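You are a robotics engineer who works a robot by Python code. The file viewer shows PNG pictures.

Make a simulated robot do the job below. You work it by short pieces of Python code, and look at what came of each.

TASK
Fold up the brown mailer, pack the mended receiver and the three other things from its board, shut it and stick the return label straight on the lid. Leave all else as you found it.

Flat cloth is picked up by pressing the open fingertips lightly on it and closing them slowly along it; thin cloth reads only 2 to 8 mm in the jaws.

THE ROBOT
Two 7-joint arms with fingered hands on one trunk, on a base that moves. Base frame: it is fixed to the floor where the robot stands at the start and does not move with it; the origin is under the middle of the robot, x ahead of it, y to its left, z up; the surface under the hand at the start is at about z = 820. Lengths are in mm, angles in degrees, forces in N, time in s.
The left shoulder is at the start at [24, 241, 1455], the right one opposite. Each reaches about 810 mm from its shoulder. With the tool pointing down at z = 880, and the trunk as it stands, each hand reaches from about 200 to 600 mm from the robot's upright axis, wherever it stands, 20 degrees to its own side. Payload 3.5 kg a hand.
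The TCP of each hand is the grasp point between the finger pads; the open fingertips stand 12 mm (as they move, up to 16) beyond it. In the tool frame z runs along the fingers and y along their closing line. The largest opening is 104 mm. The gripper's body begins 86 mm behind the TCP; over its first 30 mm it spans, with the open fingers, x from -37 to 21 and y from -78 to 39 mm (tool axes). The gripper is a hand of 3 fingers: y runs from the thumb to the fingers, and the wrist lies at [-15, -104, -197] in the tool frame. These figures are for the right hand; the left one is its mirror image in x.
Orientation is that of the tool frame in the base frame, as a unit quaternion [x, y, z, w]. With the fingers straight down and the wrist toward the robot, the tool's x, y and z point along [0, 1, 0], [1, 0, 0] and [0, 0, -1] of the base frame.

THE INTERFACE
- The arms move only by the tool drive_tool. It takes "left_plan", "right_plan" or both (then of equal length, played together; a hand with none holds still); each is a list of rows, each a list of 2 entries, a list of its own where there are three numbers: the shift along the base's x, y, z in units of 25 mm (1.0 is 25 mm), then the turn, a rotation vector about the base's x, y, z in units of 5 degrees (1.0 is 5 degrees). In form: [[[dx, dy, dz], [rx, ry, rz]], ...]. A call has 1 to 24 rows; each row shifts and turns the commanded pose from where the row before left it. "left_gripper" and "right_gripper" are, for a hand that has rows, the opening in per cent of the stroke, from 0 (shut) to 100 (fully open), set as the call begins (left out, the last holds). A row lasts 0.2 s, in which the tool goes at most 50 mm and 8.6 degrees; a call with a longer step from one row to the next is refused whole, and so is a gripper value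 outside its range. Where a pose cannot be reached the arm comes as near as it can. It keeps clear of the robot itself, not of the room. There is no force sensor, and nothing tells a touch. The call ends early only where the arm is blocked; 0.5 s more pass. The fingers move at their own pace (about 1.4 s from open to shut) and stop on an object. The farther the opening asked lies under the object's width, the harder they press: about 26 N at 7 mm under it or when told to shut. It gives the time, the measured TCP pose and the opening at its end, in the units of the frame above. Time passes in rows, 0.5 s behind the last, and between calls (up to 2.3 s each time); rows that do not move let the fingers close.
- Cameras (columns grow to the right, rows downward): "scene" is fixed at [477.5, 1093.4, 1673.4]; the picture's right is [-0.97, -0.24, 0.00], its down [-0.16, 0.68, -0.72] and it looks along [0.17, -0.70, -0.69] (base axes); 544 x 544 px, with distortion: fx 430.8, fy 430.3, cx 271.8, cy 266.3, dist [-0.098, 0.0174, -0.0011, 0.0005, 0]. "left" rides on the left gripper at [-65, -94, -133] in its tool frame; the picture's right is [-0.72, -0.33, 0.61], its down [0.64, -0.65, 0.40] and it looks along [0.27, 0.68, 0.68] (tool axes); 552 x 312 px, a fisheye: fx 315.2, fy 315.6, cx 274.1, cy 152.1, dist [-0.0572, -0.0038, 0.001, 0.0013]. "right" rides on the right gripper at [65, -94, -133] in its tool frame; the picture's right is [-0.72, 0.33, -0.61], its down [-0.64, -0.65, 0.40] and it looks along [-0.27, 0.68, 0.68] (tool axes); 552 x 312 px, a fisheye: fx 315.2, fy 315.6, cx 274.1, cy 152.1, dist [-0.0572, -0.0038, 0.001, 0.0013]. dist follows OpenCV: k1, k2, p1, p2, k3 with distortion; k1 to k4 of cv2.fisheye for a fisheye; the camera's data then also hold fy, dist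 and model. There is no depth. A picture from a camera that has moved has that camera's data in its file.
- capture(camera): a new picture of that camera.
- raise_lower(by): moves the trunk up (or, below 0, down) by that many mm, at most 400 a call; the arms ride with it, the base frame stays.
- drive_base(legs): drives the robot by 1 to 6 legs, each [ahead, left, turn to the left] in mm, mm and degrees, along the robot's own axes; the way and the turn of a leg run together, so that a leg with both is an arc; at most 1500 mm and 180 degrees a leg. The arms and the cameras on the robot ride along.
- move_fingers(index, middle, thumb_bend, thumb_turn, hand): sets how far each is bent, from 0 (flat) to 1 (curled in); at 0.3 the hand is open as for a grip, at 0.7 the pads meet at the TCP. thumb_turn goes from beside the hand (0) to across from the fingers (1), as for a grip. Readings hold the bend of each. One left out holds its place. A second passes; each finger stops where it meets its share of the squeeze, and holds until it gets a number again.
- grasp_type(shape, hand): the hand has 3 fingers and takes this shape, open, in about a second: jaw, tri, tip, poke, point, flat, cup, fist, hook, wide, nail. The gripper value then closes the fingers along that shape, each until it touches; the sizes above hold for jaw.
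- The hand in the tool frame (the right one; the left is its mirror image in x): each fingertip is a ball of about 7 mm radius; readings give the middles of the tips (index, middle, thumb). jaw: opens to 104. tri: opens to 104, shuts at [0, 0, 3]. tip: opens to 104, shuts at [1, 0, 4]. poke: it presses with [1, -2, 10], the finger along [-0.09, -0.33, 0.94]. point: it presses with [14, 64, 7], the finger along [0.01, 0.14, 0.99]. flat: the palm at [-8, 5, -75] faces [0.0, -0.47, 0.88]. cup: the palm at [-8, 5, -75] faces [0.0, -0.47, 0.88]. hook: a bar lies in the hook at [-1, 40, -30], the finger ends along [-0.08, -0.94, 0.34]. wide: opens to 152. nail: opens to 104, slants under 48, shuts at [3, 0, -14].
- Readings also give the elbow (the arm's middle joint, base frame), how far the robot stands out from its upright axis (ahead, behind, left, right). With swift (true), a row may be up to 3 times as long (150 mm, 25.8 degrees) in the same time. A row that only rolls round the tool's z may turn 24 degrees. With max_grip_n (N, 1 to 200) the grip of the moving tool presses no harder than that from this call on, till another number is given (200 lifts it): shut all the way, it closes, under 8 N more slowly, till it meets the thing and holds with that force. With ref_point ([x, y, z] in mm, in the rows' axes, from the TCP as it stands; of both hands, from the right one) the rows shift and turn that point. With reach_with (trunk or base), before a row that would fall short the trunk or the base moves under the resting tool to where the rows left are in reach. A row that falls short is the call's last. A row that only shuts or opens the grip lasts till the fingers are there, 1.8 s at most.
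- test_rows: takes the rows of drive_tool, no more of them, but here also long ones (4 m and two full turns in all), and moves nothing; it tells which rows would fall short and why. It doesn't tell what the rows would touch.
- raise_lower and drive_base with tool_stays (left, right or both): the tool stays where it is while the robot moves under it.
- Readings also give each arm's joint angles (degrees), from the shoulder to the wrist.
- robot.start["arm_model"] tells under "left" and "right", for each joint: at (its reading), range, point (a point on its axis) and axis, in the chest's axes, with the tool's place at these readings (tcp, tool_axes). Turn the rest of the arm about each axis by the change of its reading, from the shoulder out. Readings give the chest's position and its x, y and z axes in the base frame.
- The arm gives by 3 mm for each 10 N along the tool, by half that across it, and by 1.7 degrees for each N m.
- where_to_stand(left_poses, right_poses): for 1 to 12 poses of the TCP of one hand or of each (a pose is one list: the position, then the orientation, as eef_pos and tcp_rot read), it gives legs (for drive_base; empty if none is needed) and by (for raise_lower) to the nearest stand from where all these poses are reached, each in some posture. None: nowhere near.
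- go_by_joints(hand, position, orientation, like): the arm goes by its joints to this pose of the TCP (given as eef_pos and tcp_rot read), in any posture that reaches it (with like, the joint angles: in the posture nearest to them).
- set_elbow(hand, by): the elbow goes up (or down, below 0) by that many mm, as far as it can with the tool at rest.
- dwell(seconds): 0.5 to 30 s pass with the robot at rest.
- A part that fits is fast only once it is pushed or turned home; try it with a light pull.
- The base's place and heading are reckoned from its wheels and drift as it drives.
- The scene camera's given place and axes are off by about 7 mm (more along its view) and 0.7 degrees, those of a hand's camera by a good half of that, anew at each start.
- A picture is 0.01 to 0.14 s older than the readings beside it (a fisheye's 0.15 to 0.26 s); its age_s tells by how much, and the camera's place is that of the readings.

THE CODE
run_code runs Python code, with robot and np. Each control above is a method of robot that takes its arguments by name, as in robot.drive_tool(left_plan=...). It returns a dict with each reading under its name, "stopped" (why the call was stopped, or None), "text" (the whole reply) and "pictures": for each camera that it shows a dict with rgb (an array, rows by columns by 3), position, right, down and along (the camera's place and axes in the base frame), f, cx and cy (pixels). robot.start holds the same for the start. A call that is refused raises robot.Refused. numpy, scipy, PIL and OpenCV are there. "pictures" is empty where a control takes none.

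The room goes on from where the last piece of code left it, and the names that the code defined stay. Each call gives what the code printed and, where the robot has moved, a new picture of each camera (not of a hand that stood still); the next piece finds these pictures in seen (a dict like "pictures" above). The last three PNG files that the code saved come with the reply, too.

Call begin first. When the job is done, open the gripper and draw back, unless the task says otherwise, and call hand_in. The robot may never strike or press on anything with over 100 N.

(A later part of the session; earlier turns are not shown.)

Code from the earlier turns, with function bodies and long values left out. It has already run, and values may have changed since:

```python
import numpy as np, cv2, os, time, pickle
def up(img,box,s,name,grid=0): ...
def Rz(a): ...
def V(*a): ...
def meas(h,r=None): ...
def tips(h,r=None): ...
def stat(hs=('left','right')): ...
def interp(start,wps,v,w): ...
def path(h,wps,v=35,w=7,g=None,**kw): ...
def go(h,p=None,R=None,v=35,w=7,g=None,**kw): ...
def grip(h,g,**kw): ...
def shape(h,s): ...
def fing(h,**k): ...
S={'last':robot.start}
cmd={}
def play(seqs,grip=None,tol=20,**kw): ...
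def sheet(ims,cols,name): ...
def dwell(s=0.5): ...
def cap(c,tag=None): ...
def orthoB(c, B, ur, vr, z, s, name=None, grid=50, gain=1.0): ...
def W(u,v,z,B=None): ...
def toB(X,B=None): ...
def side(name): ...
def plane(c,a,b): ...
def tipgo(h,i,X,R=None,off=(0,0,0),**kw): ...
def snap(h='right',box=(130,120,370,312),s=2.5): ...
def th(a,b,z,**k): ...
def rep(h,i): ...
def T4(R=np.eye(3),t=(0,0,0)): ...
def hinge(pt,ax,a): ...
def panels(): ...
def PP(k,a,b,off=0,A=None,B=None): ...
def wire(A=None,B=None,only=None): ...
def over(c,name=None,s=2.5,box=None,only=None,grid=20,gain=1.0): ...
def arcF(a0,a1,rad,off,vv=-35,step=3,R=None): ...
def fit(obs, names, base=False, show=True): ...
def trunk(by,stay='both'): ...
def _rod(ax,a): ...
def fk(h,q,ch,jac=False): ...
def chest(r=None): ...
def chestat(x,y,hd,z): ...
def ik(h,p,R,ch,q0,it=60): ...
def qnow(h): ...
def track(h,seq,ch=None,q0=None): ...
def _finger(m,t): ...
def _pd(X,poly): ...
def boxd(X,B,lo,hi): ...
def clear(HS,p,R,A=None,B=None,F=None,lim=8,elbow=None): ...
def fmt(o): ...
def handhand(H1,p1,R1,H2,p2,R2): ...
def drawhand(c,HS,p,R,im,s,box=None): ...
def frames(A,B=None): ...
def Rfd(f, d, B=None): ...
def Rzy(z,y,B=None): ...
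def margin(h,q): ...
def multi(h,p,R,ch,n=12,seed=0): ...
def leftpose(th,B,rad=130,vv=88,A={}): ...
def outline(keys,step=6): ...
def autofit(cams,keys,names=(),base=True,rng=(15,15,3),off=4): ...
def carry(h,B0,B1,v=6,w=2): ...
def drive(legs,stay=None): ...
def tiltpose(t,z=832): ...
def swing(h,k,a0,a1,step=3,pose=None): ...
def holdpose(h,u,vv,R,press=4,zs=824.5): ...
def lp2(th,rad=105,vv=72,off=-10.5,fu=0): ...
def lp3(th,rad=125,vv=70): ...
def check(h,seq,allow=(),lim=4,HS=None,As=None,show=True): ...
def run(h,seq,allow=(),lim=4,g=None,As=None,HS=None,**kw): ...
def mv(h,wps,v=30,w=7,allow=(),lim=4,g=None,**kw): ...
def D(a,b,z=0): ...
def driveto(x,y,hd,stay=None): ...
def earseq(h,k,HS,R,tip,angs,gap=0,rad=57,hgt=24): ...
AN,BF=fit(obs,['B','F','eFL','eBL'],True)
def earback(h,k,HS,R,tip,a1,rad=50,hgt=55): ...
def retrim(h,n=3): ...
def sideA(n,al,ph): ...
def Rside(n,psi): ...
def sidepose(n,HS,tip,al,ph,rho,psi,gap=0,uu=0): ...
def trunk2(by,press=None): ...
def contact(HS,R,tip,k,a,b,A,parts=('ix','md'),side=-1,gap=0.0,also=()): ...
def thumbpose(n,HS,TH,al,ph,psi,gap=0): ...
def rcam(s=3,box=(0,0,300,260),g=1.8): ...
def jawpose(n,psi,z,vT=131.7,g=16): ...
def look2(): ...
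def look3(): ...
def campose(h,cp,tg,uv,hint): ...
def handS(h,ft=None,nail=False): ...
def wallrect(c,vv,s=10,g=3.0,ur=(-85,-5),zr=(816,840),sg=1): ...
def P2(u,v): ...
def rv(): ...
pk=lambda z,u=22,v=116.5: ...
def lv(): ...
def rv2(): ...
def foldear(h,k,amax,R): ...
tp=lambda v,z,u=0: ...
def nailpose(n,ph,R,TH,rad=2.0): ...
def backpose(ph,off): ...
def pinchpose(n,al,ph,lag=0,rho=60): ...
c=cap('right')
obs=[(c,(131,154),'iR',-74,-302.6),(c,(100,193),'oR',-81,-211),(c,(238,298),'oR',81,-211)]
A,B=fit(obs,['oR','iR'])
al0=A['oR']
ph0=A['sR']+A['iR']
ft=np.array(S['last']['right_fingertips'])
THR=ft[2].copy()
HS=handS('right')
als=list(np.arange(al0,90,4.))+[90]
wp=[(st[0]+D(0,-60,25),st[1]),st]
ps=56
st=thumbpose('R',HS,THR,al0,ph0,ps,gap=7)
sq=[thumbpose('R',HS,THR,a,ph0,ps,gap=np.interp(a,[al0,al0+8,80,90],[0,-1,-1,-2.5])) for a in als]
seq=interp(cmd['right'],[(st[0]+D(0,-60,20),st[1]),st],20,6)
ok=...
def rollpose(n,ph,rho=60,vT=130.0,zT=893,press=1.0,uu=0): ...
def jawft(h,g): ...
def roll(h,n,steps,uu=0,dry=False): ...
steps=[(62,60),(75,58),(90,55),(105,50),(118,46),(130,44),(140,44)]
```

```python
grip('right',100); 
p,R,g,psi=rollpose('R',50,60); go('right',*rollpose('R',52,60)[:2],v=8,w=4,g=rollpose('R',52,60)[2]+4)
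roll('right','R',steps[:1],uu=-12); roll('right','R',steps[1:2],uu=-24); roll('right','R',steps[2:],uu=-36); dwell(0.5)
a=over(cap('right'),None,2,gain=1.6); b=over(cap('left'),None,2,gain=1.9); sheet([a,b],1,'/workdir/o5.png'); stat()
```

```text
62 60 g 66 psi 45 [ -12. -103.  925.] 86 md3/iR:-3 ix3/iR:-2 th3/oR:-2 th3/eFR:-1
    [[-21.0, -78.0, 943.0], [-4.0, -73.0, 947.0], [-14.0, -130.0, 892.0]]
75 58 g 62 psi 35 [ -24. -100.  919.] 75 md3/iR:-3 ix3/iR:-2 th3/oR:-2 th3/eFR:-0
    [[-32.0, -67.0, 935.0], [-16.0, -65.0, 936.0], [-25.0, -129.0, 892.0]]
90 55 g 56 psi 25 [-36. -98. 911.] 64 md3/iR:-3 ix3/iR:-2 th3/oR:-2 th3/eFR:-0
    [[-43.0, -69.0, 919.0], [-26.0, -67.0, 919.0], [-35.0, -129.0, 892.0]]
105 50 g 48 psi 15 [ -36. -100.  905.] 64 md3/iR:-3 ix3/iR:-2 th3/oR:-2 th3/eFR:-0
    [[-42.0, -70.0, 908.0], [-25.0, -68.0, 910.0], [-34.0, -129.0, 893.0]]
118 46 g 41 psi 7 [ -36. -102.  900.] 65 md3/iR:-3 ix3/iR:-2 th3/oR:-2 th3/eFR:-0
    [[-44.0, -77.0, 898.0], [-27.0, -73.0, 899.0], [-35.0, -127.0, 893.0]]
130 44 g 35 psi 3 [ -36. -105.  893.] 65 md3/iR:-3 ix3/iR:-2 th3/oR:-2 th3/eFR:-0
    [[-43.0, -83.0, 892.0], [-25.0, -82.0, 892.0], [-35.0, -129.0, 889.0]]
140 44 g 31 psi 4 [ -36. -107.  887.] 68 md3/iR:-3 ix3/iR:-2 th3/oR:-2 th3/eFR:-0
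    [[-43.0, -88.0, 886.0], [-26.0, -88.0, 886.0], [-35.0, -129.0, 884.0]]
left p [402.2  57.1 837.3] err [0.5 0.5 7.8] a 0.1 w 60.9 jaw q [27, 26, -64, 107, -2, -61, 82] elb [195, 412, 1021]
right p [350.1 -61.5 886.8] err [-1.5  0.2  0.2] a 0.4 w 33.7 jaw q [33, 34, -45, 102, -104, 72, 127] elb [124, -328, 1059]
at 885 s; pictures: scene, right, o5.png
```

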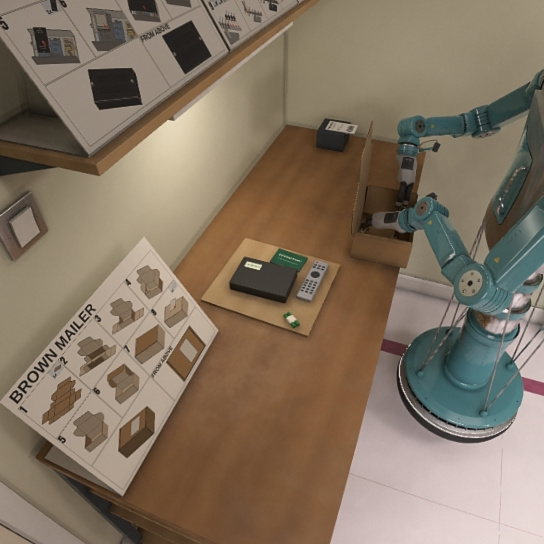

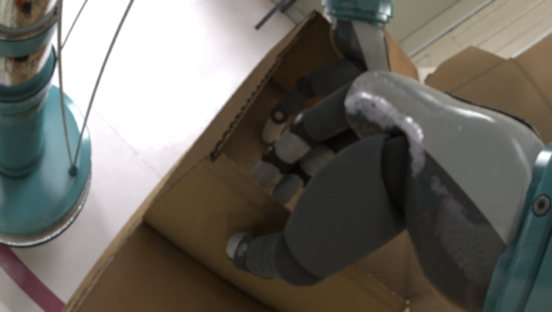

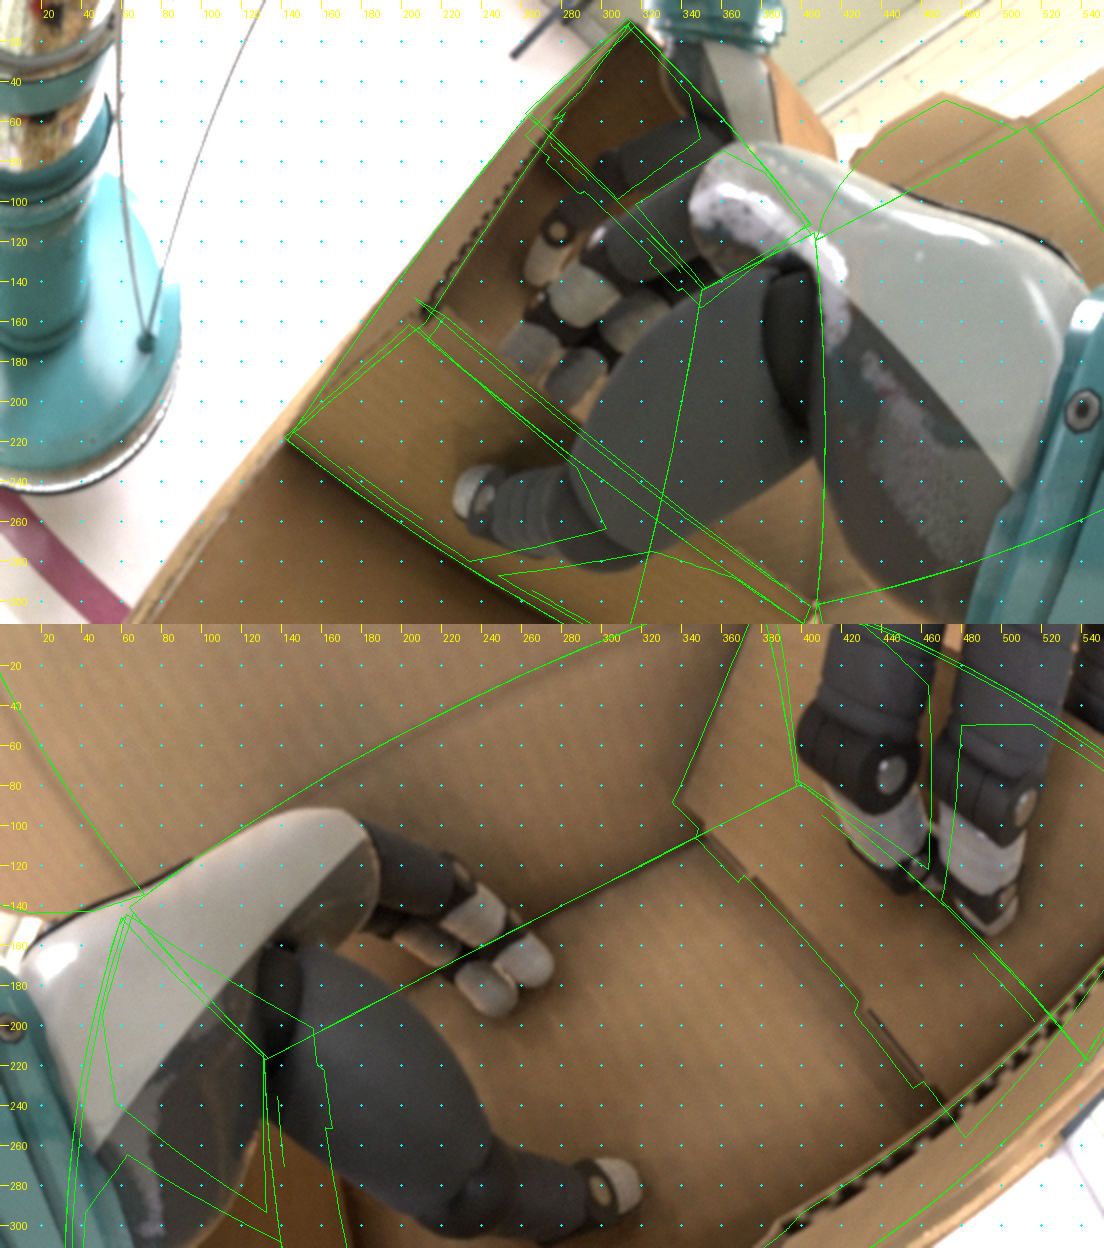

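```python
def lv3(): return up(np.clip(cap('left')['rgb']*2.2,0,255),(340,40,552,252),3,None)
def rv3(): return up(np.clip(cap('right')['rgb']*2.0,0,255),(175,110,275,210),6.3,None)
p0=toB(cmd['right'][0]); R=cmd['right'][1]; ims=[]
go('right',W(-36,p0[1],862),R,v=5); print(toB(tips('right')).round(0).tolist())
go('right',W(-36,p0[1]-3,851),R,v=4,g=25); print(toB(tips('right')).round(0).tolist()); dwell(0.5); ims+=[lv3()]; r1=[rv3()]
go('right',W(-36,-115,845),R,v=3,g=17); print(toB(tips('right')).round(0).tolist()); dwell(0.5); ims+=[lv3()]; r1+=[rv3()]
go('right',W(-36,-119.5,844),R,v=2,g=0); dwell(0.8); print(toB(tips('right')).round(1).tolist()); ims+=[lv3()]; r1+=[rv3()]
sheet(ims+r1,3,'/workdir/o6.png'); stat()
```

```text
[[-42.0, -84.0, 860.0], [-25.0, -83.0, 860.0], [-35.0, -129.0, 859.0]]
[[-43.0, -94.0, 850.0], [-26.0, -94.0, 851.0], [-36.0, -129.0, 848.0]]
[[-43.0, -104.0, 844.0], [-26.0, -104.0, 844.0], [-36.0, -128.0, 843.0]]
[[-42.2, -109.9, 841.9], [-28.3, -109.7, 841.4], [-37.0, -128.5, 840.7]]
left p [402.1  57.1 837.3] err [0.4 0.5 7.8] a 0.3 w 60.9 jaw q [27, 26, -64, 107, -2, -61, 82] elb [194, 412, 1021]
right p [347.9 -73.7 842.5] err [-3.1  0.6 -1.5] a 0.3 w 11.3 jaw q [30, 34, -46, 95, -104, 69, 119] elb [115, -325, 1047]
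at 892 s; pictures: scene, right, o6.png
```

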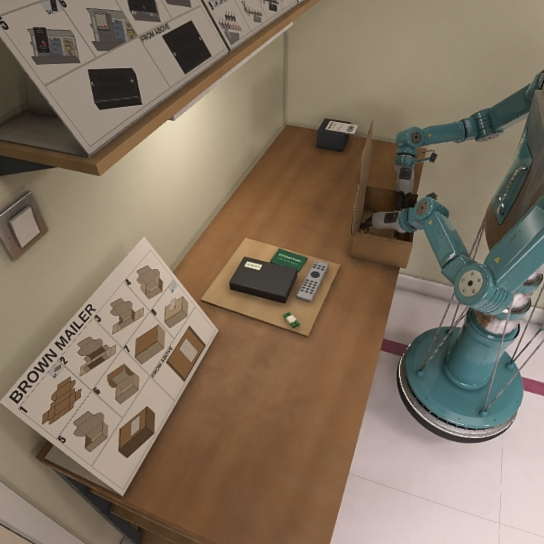

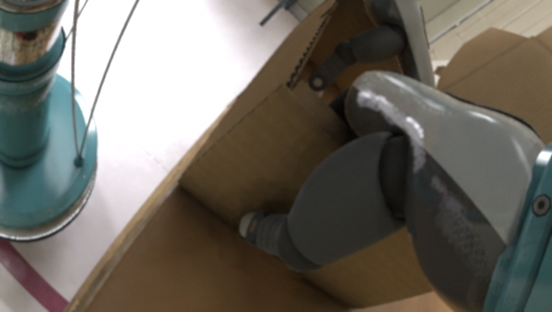

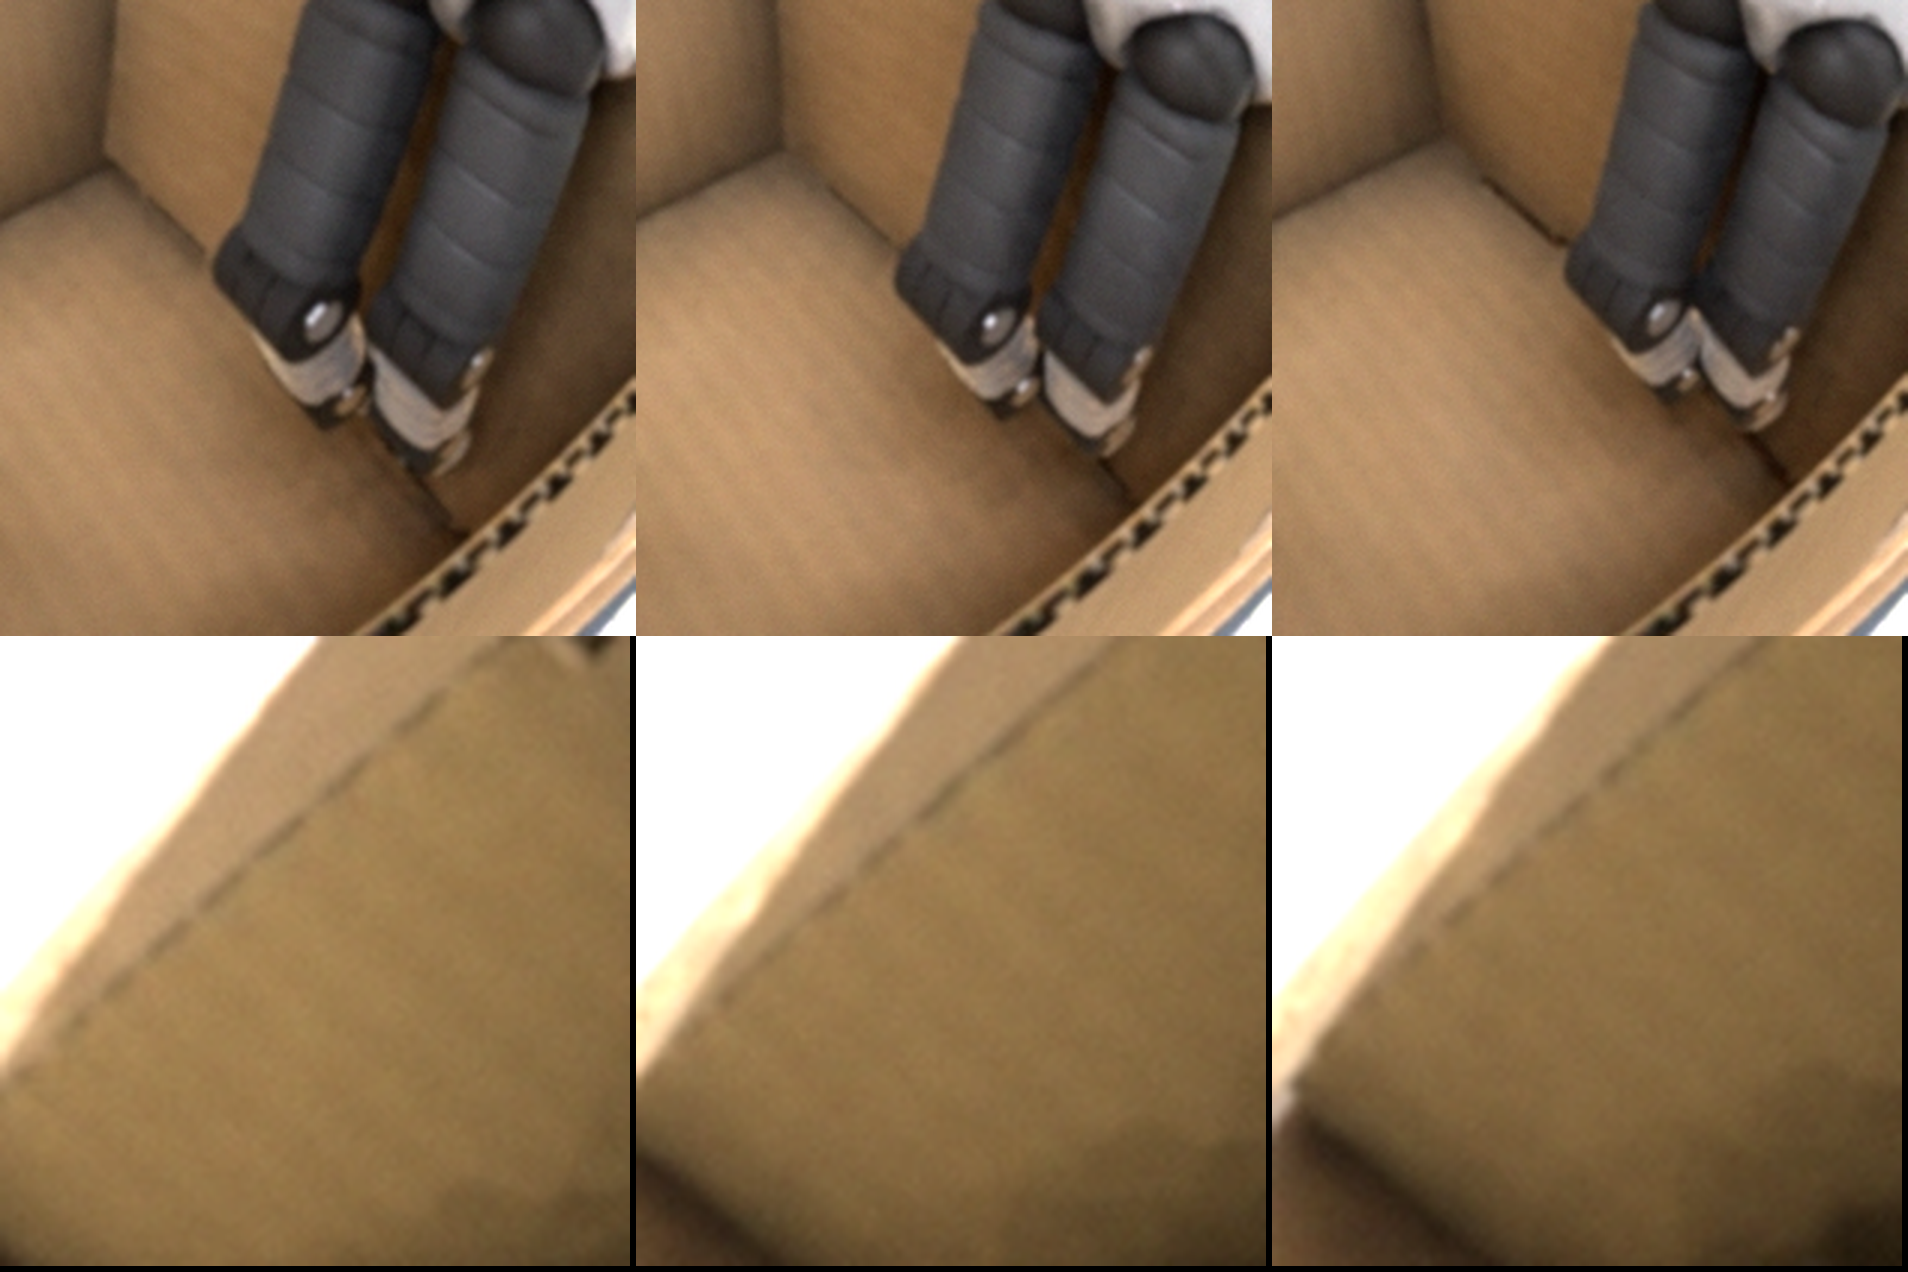

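```python
def rv3(): return up(np.clip(cap('right')['rgb']*2.0,0,255),(250,50,330,130),7.9,None)
ims=[lv3()]; r1=[rv3()]
grip('right',12); dwell(0.5); ims+=[lv3()]; r1+=[rv3()]; print(toB(tips('right')).round(1).tolist())
grip('right',30); dwell(1.0); ims+=[lv3()]; r1+=[rv3()]; print(toB(tips('right')).round(1).tolist())
sheet(ims+r1,3,'/workdir/o7.png')
```

```text
[[-39.7, -107.7, 840.7], [-25.8, -107.8, 842.3], [-34.7, -130.0, 841.8]]
[[-43.5, -95.0, 838.6], [-27.5, -94.8, 839.4], [-37.1, -140.7, 838.8]]
at 896 s; pictures: scene, right, o7.png
```

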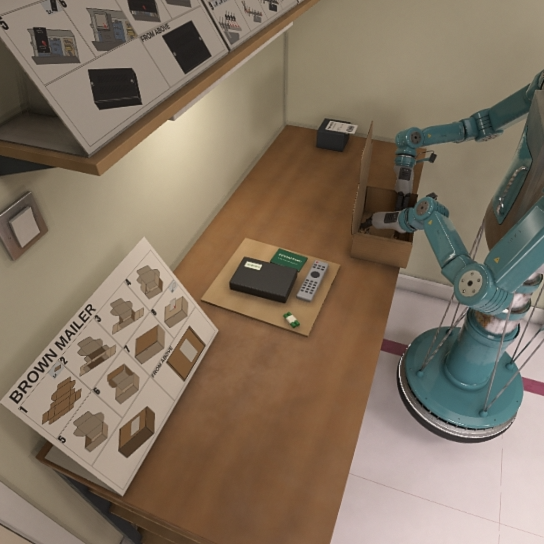

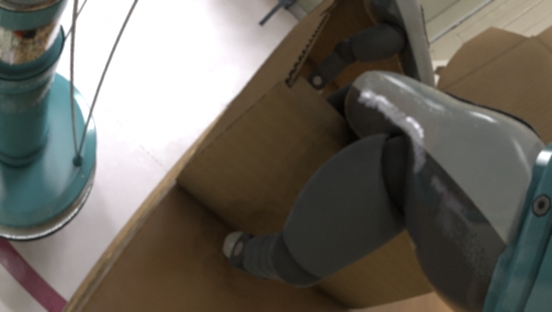

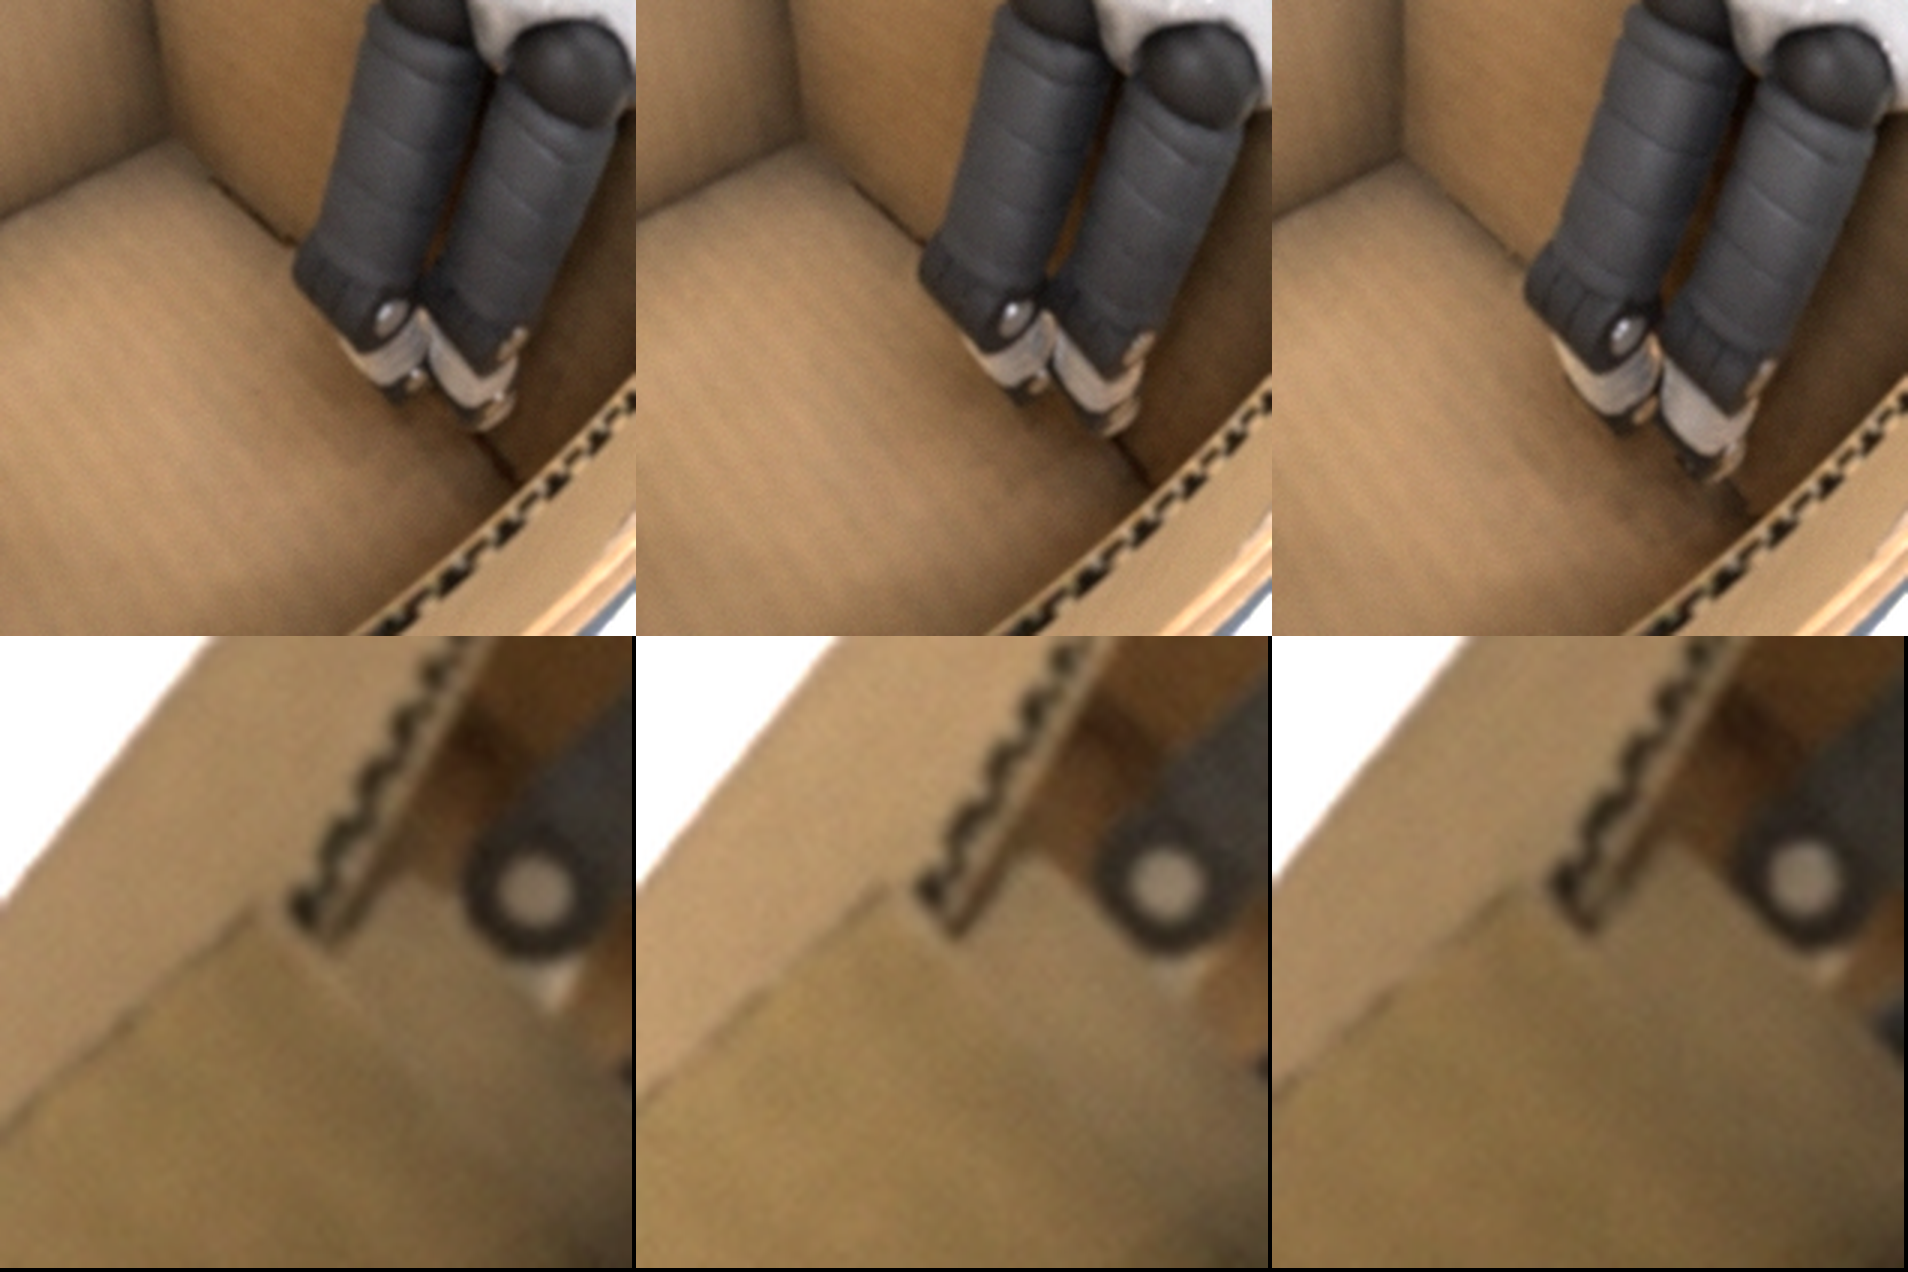

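```python
go('right',W(-36,-118.5,848),Rside('R',8),v=3,w=3,g=14); grip('right',0,max_grip_n=7); dwell(1.0); print(toB(tips('right')).round(1).tolist())
AN.update(oR=90,sR=76,iR=104,eFR=90,eBR=90,sL=60,iL=80)
p,R=cmd['left']; ax=-R[:,2]
path('left',[(p+ax*15,R),(p+ax*60+D(0,-22),R),(p+ax*150+D(-25,-35),R)],v=12); stat('left'); dwell(0.5)
shape('left','poke'); HL=handS('left'); PKL=np.array(S['last']['left_fingertips'][0]); print(PKL)
c=cap('right'); cl=cap('left'); sheet([over(c,None,2.3,gain=1.6),over(cl,None,2.3,gain=1.6)],1,'/workdir/p1.png')
```

```text
[[-42.0, -102.8, 844.4], [-25.8, -101.7, 844.3], [-37.0, -127.7, 841.7]]
left p [370.4  82.  967.3] err [-0.9  3.5 -1.5] a 0.2 w 66.3 jaw q [33, 31, -59, 134, 8, -86, 80] elb [219, 435, 1045]
[-2.   7.9  5.6]
at 905 s; pictures: scene, right, left, p1.png
```

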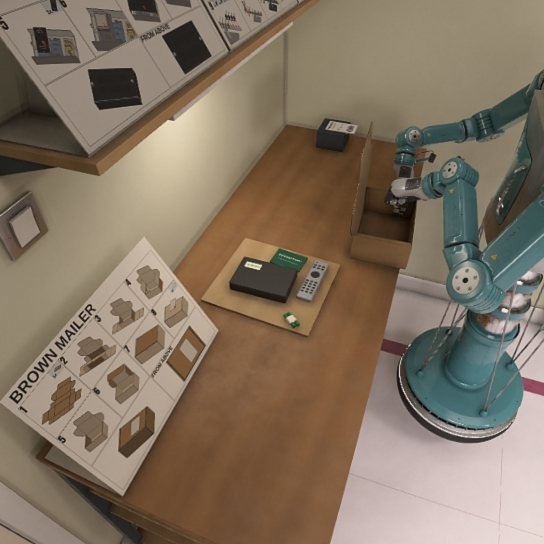

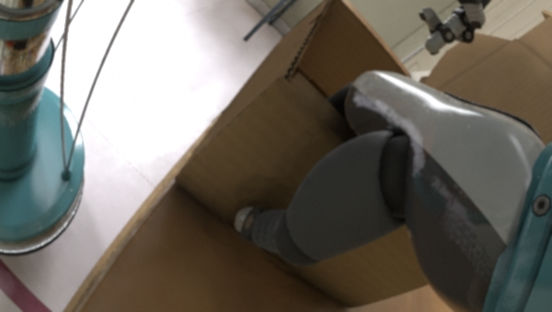

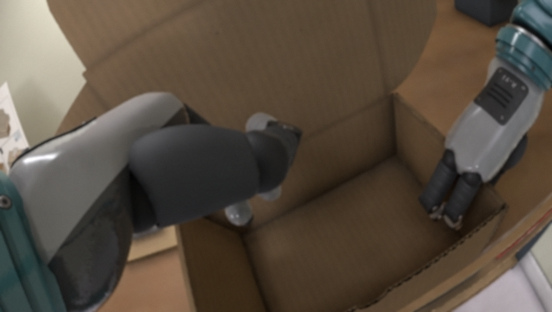

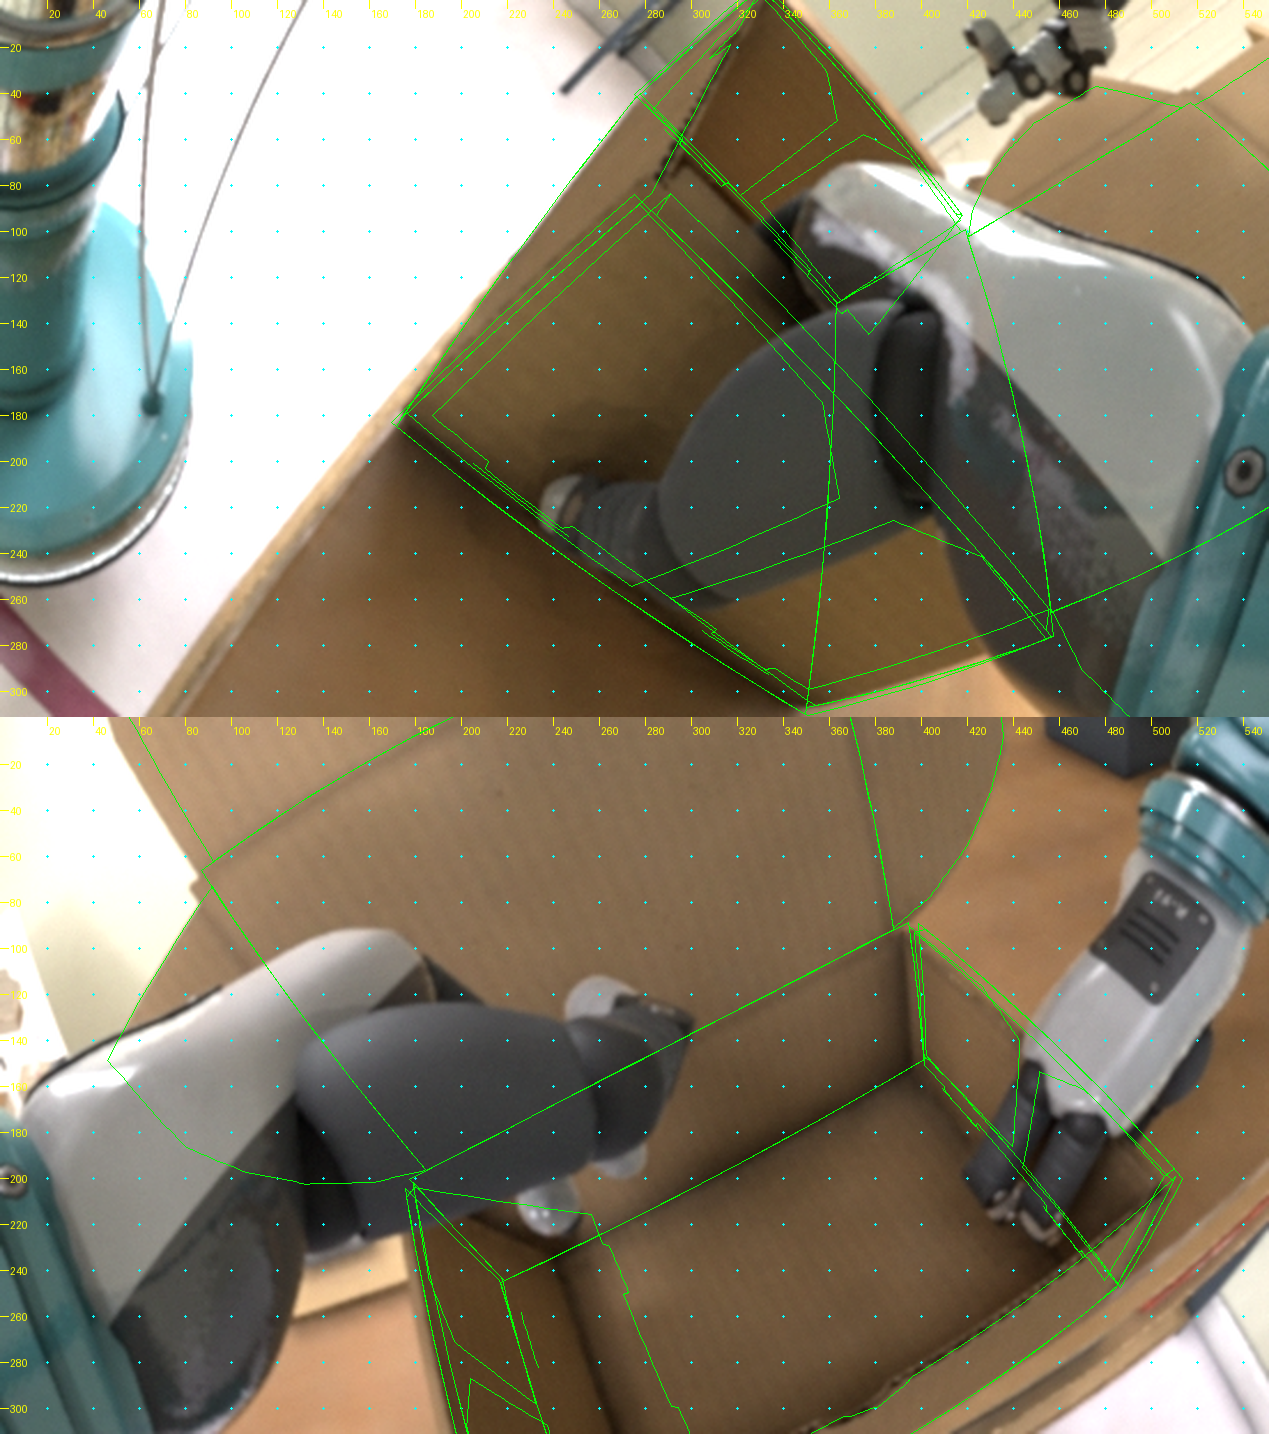

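```python
obs=[(c,(176,180),'oR',-81,-123.5),(c,(347,306),'oR',81,-123.5),(cl,(397,155),'base',79,-115.5),(cl,(320,196),'base',(78.2,-100),(78.2,100)),(c,(284,77.5),'oR',-81,-211)]
A,B=fit(obs,[],base=True); BF=B.copy(); AN.update(sL=68,iL=88); print(toB(tips('right')).round(1).tolist())
PKL=np.array(S['last']['left_fingertips'][0]); print(PKL)
RP=Rz(18)@Rside('L',30); pkl=lambda z,u=22,v=-116.0:(W(u,v,z)-RP@PKL,RP)
mv('left',[(W(-20,0,975),RP),(pkl(950)[0]+D(0,50),RP),pkl(940),pkl(930)],v=20,lim=3); retrim('left'); PKL=np.array(S['last']['left_fingertips'][0]); go('left',*pkl(927),v=3); dwell(0.6); stat(); print(toB(tips('left'))[0])
def rv3(): return up(np.clip(cap('right')['rgb']*2.0,0,255),(260,40,330,110),7,None)
def lv4(): return up(np.clip(cap('left')['rgb']*2.6,0,255),(310,180,530,312),3.5,None)
over(cap('left'),'/workdir/p2.png',2.3,gain=1.8)
```

```text
{} [395.2  48.2  -3.4] res [2.9 5.1 3.7 2.  4.1]
[[-42.8, -110.0, 845.6], [-25.8, -108.6, 845.7], [-38.0, -131.1, 842.5]]
[-2.   7.9  5.6]
left ik 0 margin 11 hands (22, 'ix2', 'palm') | ix3/sR:7 ix3/iR:9
trim [-1.   1.   1.2]
left p [414.3 -66.5 928. ] err [ 1.9 -0.6 -0.9] a 0.1 w 0.1 poke q [61, 24, -90, 94, 37, -13, 22] elb [312, 382, 1116]
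right p [351.  -73.5 846.6] err [-0.  -0.2 -1.4] a 0.6 w 11.7 jaw q [29, 34, -43, 94, -99, 68, 115] elb [110, -327, 1050]
[  23.9 -116.5  926.1]
at 913 s; pictures: scene, left, p2.png
```

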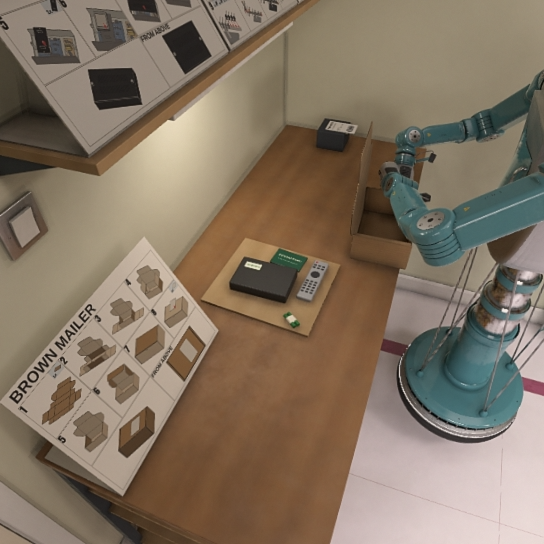

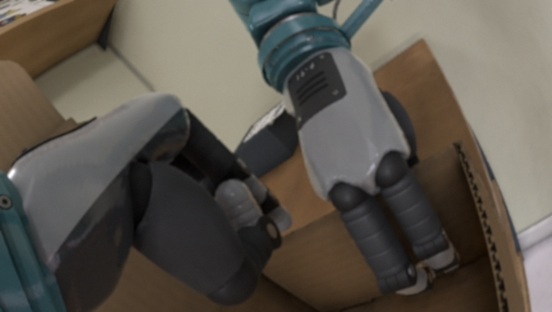

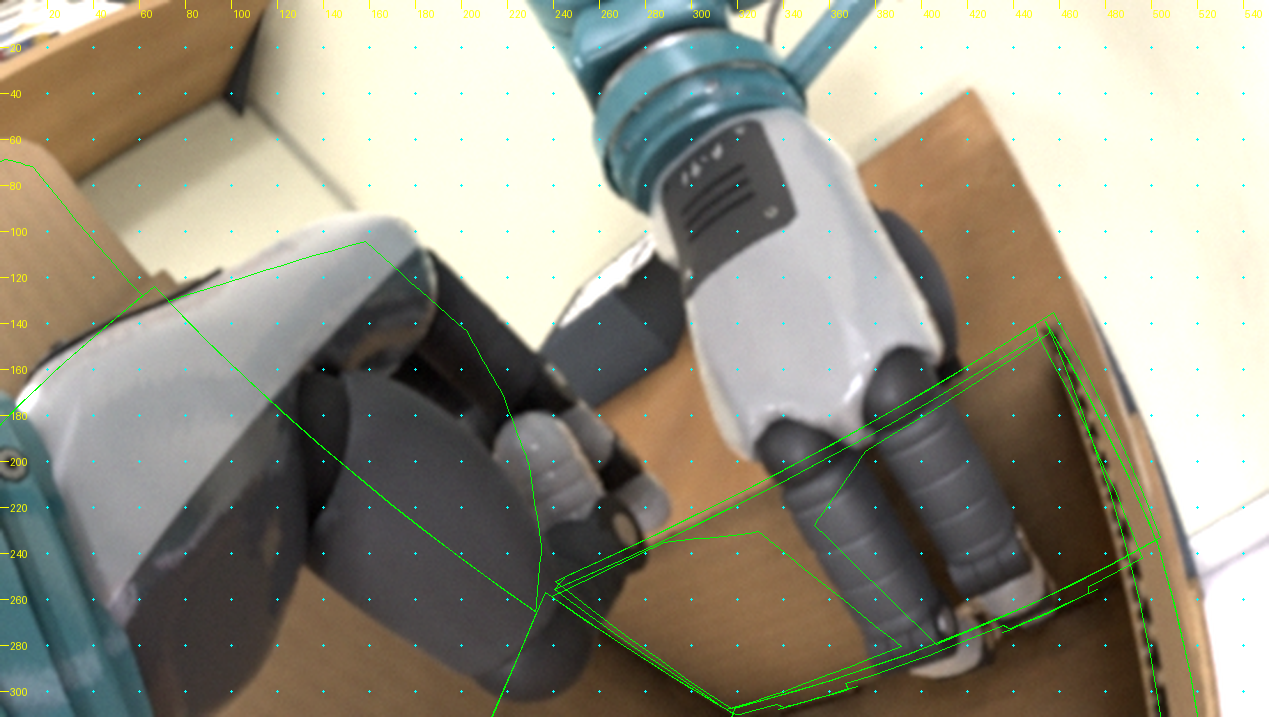

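```python
ims=[rv3()]
for z in (921,917,913):
    go('left',*pkl(z),v=3); e=meas('left')[0]-cmd['left'][0]; print(z,'err',e,toB(tips('left'))[0])
dwell(0.5); ims.append(rv3())
grip('right',4,max_grip_n=25); dwell(0.8); print('R',toB(tips('right')).round(1).tolist(),'L',toB(tips('left'))[0]); ims.append(rv3())
grip('right',13); dwell(0.8); print('R',toB(tips('right')).round(1).tolist(),'L',toB(tips('left'))[0]); ims.append(rv3())
go('left',*pkl(908),v=3); dwell(0.8); e=meas('left')[0]-cmd['left'][0]; print('err',e,toB(tips('left'))[0]); ims.append(rv3())
grip('right',26); dwell(0.8); print('R',toB(tips('right')).round(1).tolist(),'L',toB(tips('left'))[0]); ims.append(rv3())
sheet(ims,3,'/workdir/p3.png'); up(np.clip(cap('left')['rgb']*2.4,0,255),(230,120,530,312),4,'/workdir/p4.png')
```

```text
921 err [ 0.2  0.2 -1.4] [  22.2 -115.8  919.6]
917 err [1.1 0.8 1.3] [  23.  -115.1  918.3]
913 err [ 0.4 -0.9  5.7] [  22.5 -116.   918.2]
R [[-44.7, -110.7, 844.1], [-27.3, -109.4, 845.4], [-39.4, -128.1, 843.5]] L [  22.5 -115.9  918.2]
R [[-43.8, -107.5, 844.8], [-27.8, -105.9, 845.4], [-39.0, -131.8, 844.7]] L [  23.5 -117.   918.1]
err [-0.7 -2.2  8.9] [  22.7 -120.9  917.6]
R [[-45.6, -101.9, 844.8], [-28.0, -102.6, 845.5], [-38.4, -144.3, 840.7]] L [  22.7 -119.6  917.4]
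at 923 s; pictures: scene, right, left, p3.png, p4.png
```

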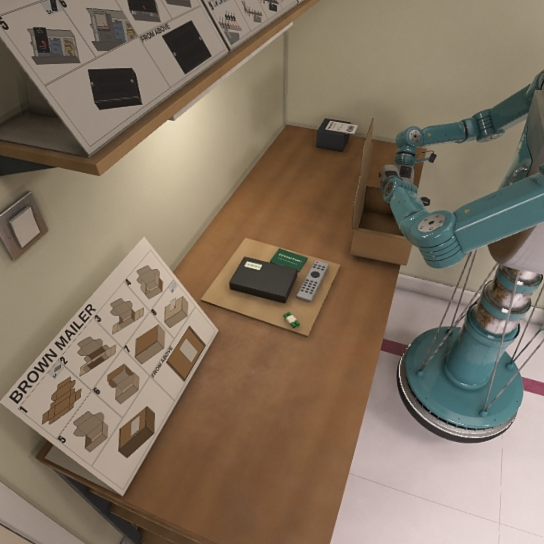

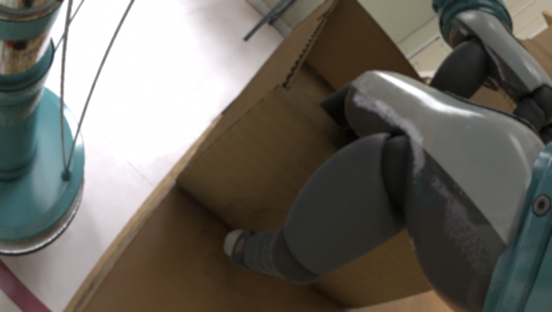

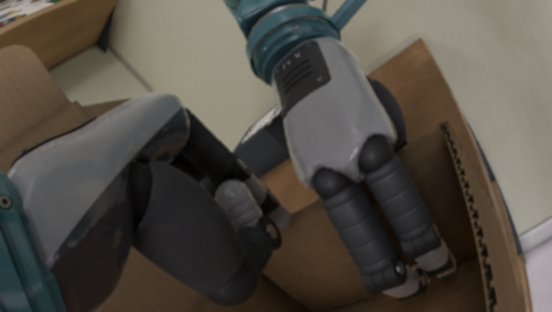

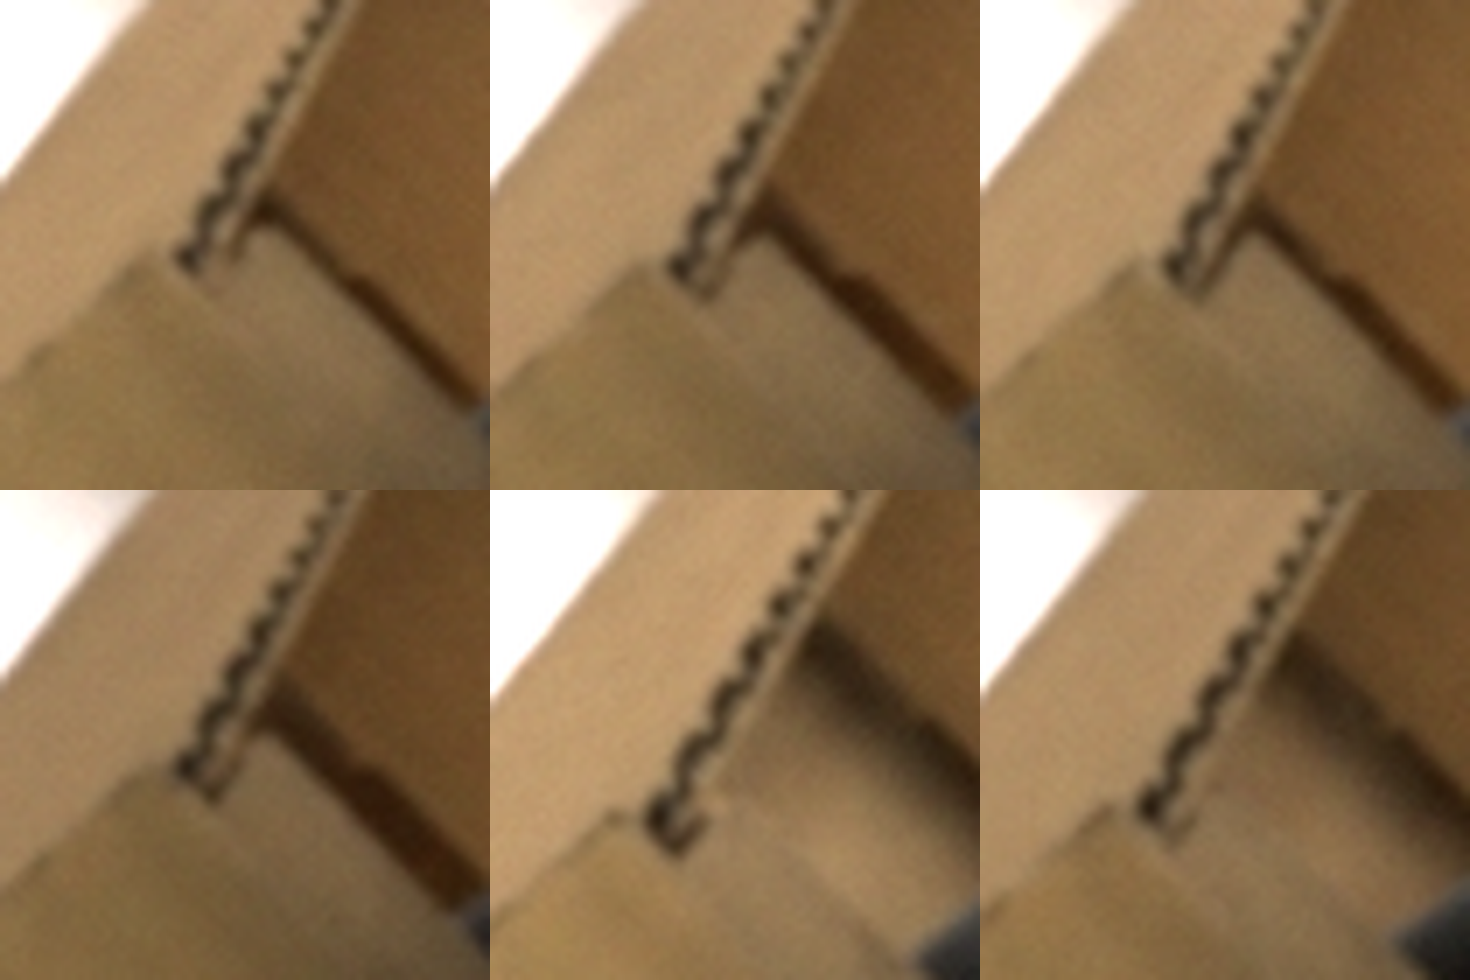

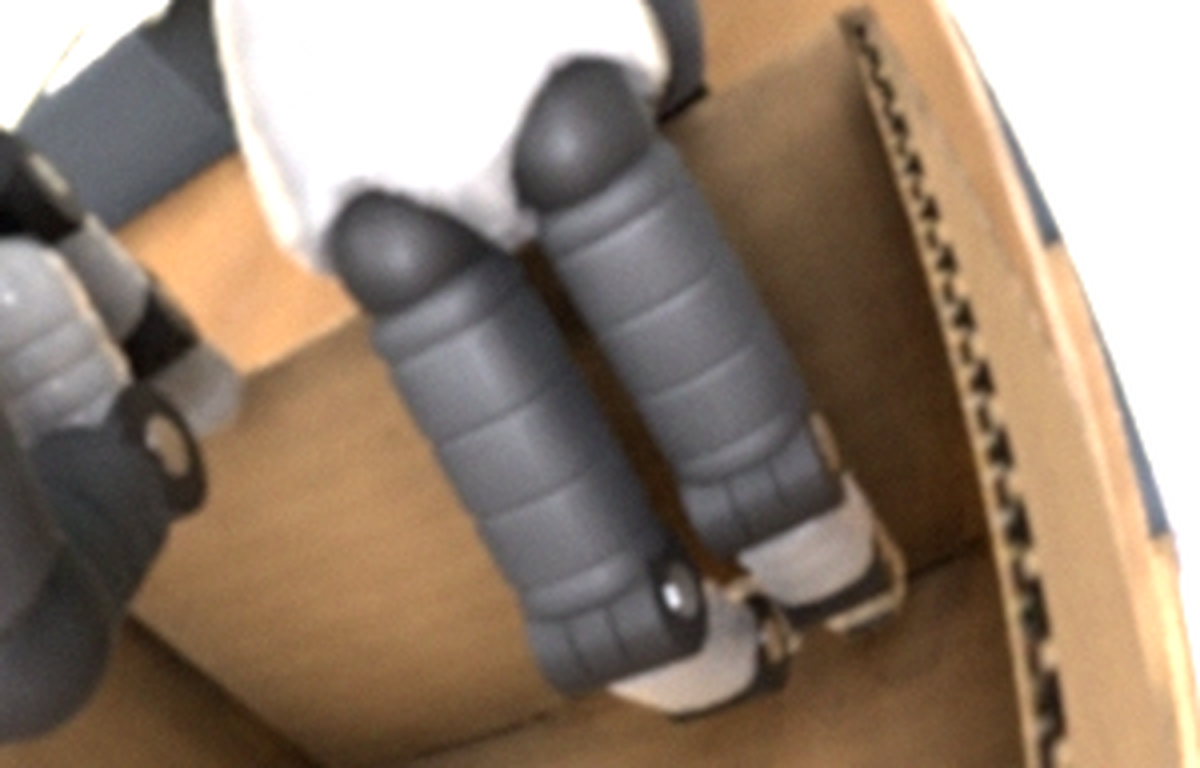

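```python
go('left',*pkl(908,v=-110.5),v=2); dwell(0.8); print('err',meas('left')[0]-cmd['left'][0],toB(tips('left'))[0])
sheet([over(cap('right'),None,2.3,gain=1.6),over(cap('left'),None,2.3,gain=1.8)],1,'/workdir/p5.png'); rv3().save('/workdir/p6.png')
```

```text
err [-0.7 -1.4  7.9] [  23.1 -114.1  916.4]
at 925 s; pictures: scene, left, p5.png, p6.png
```

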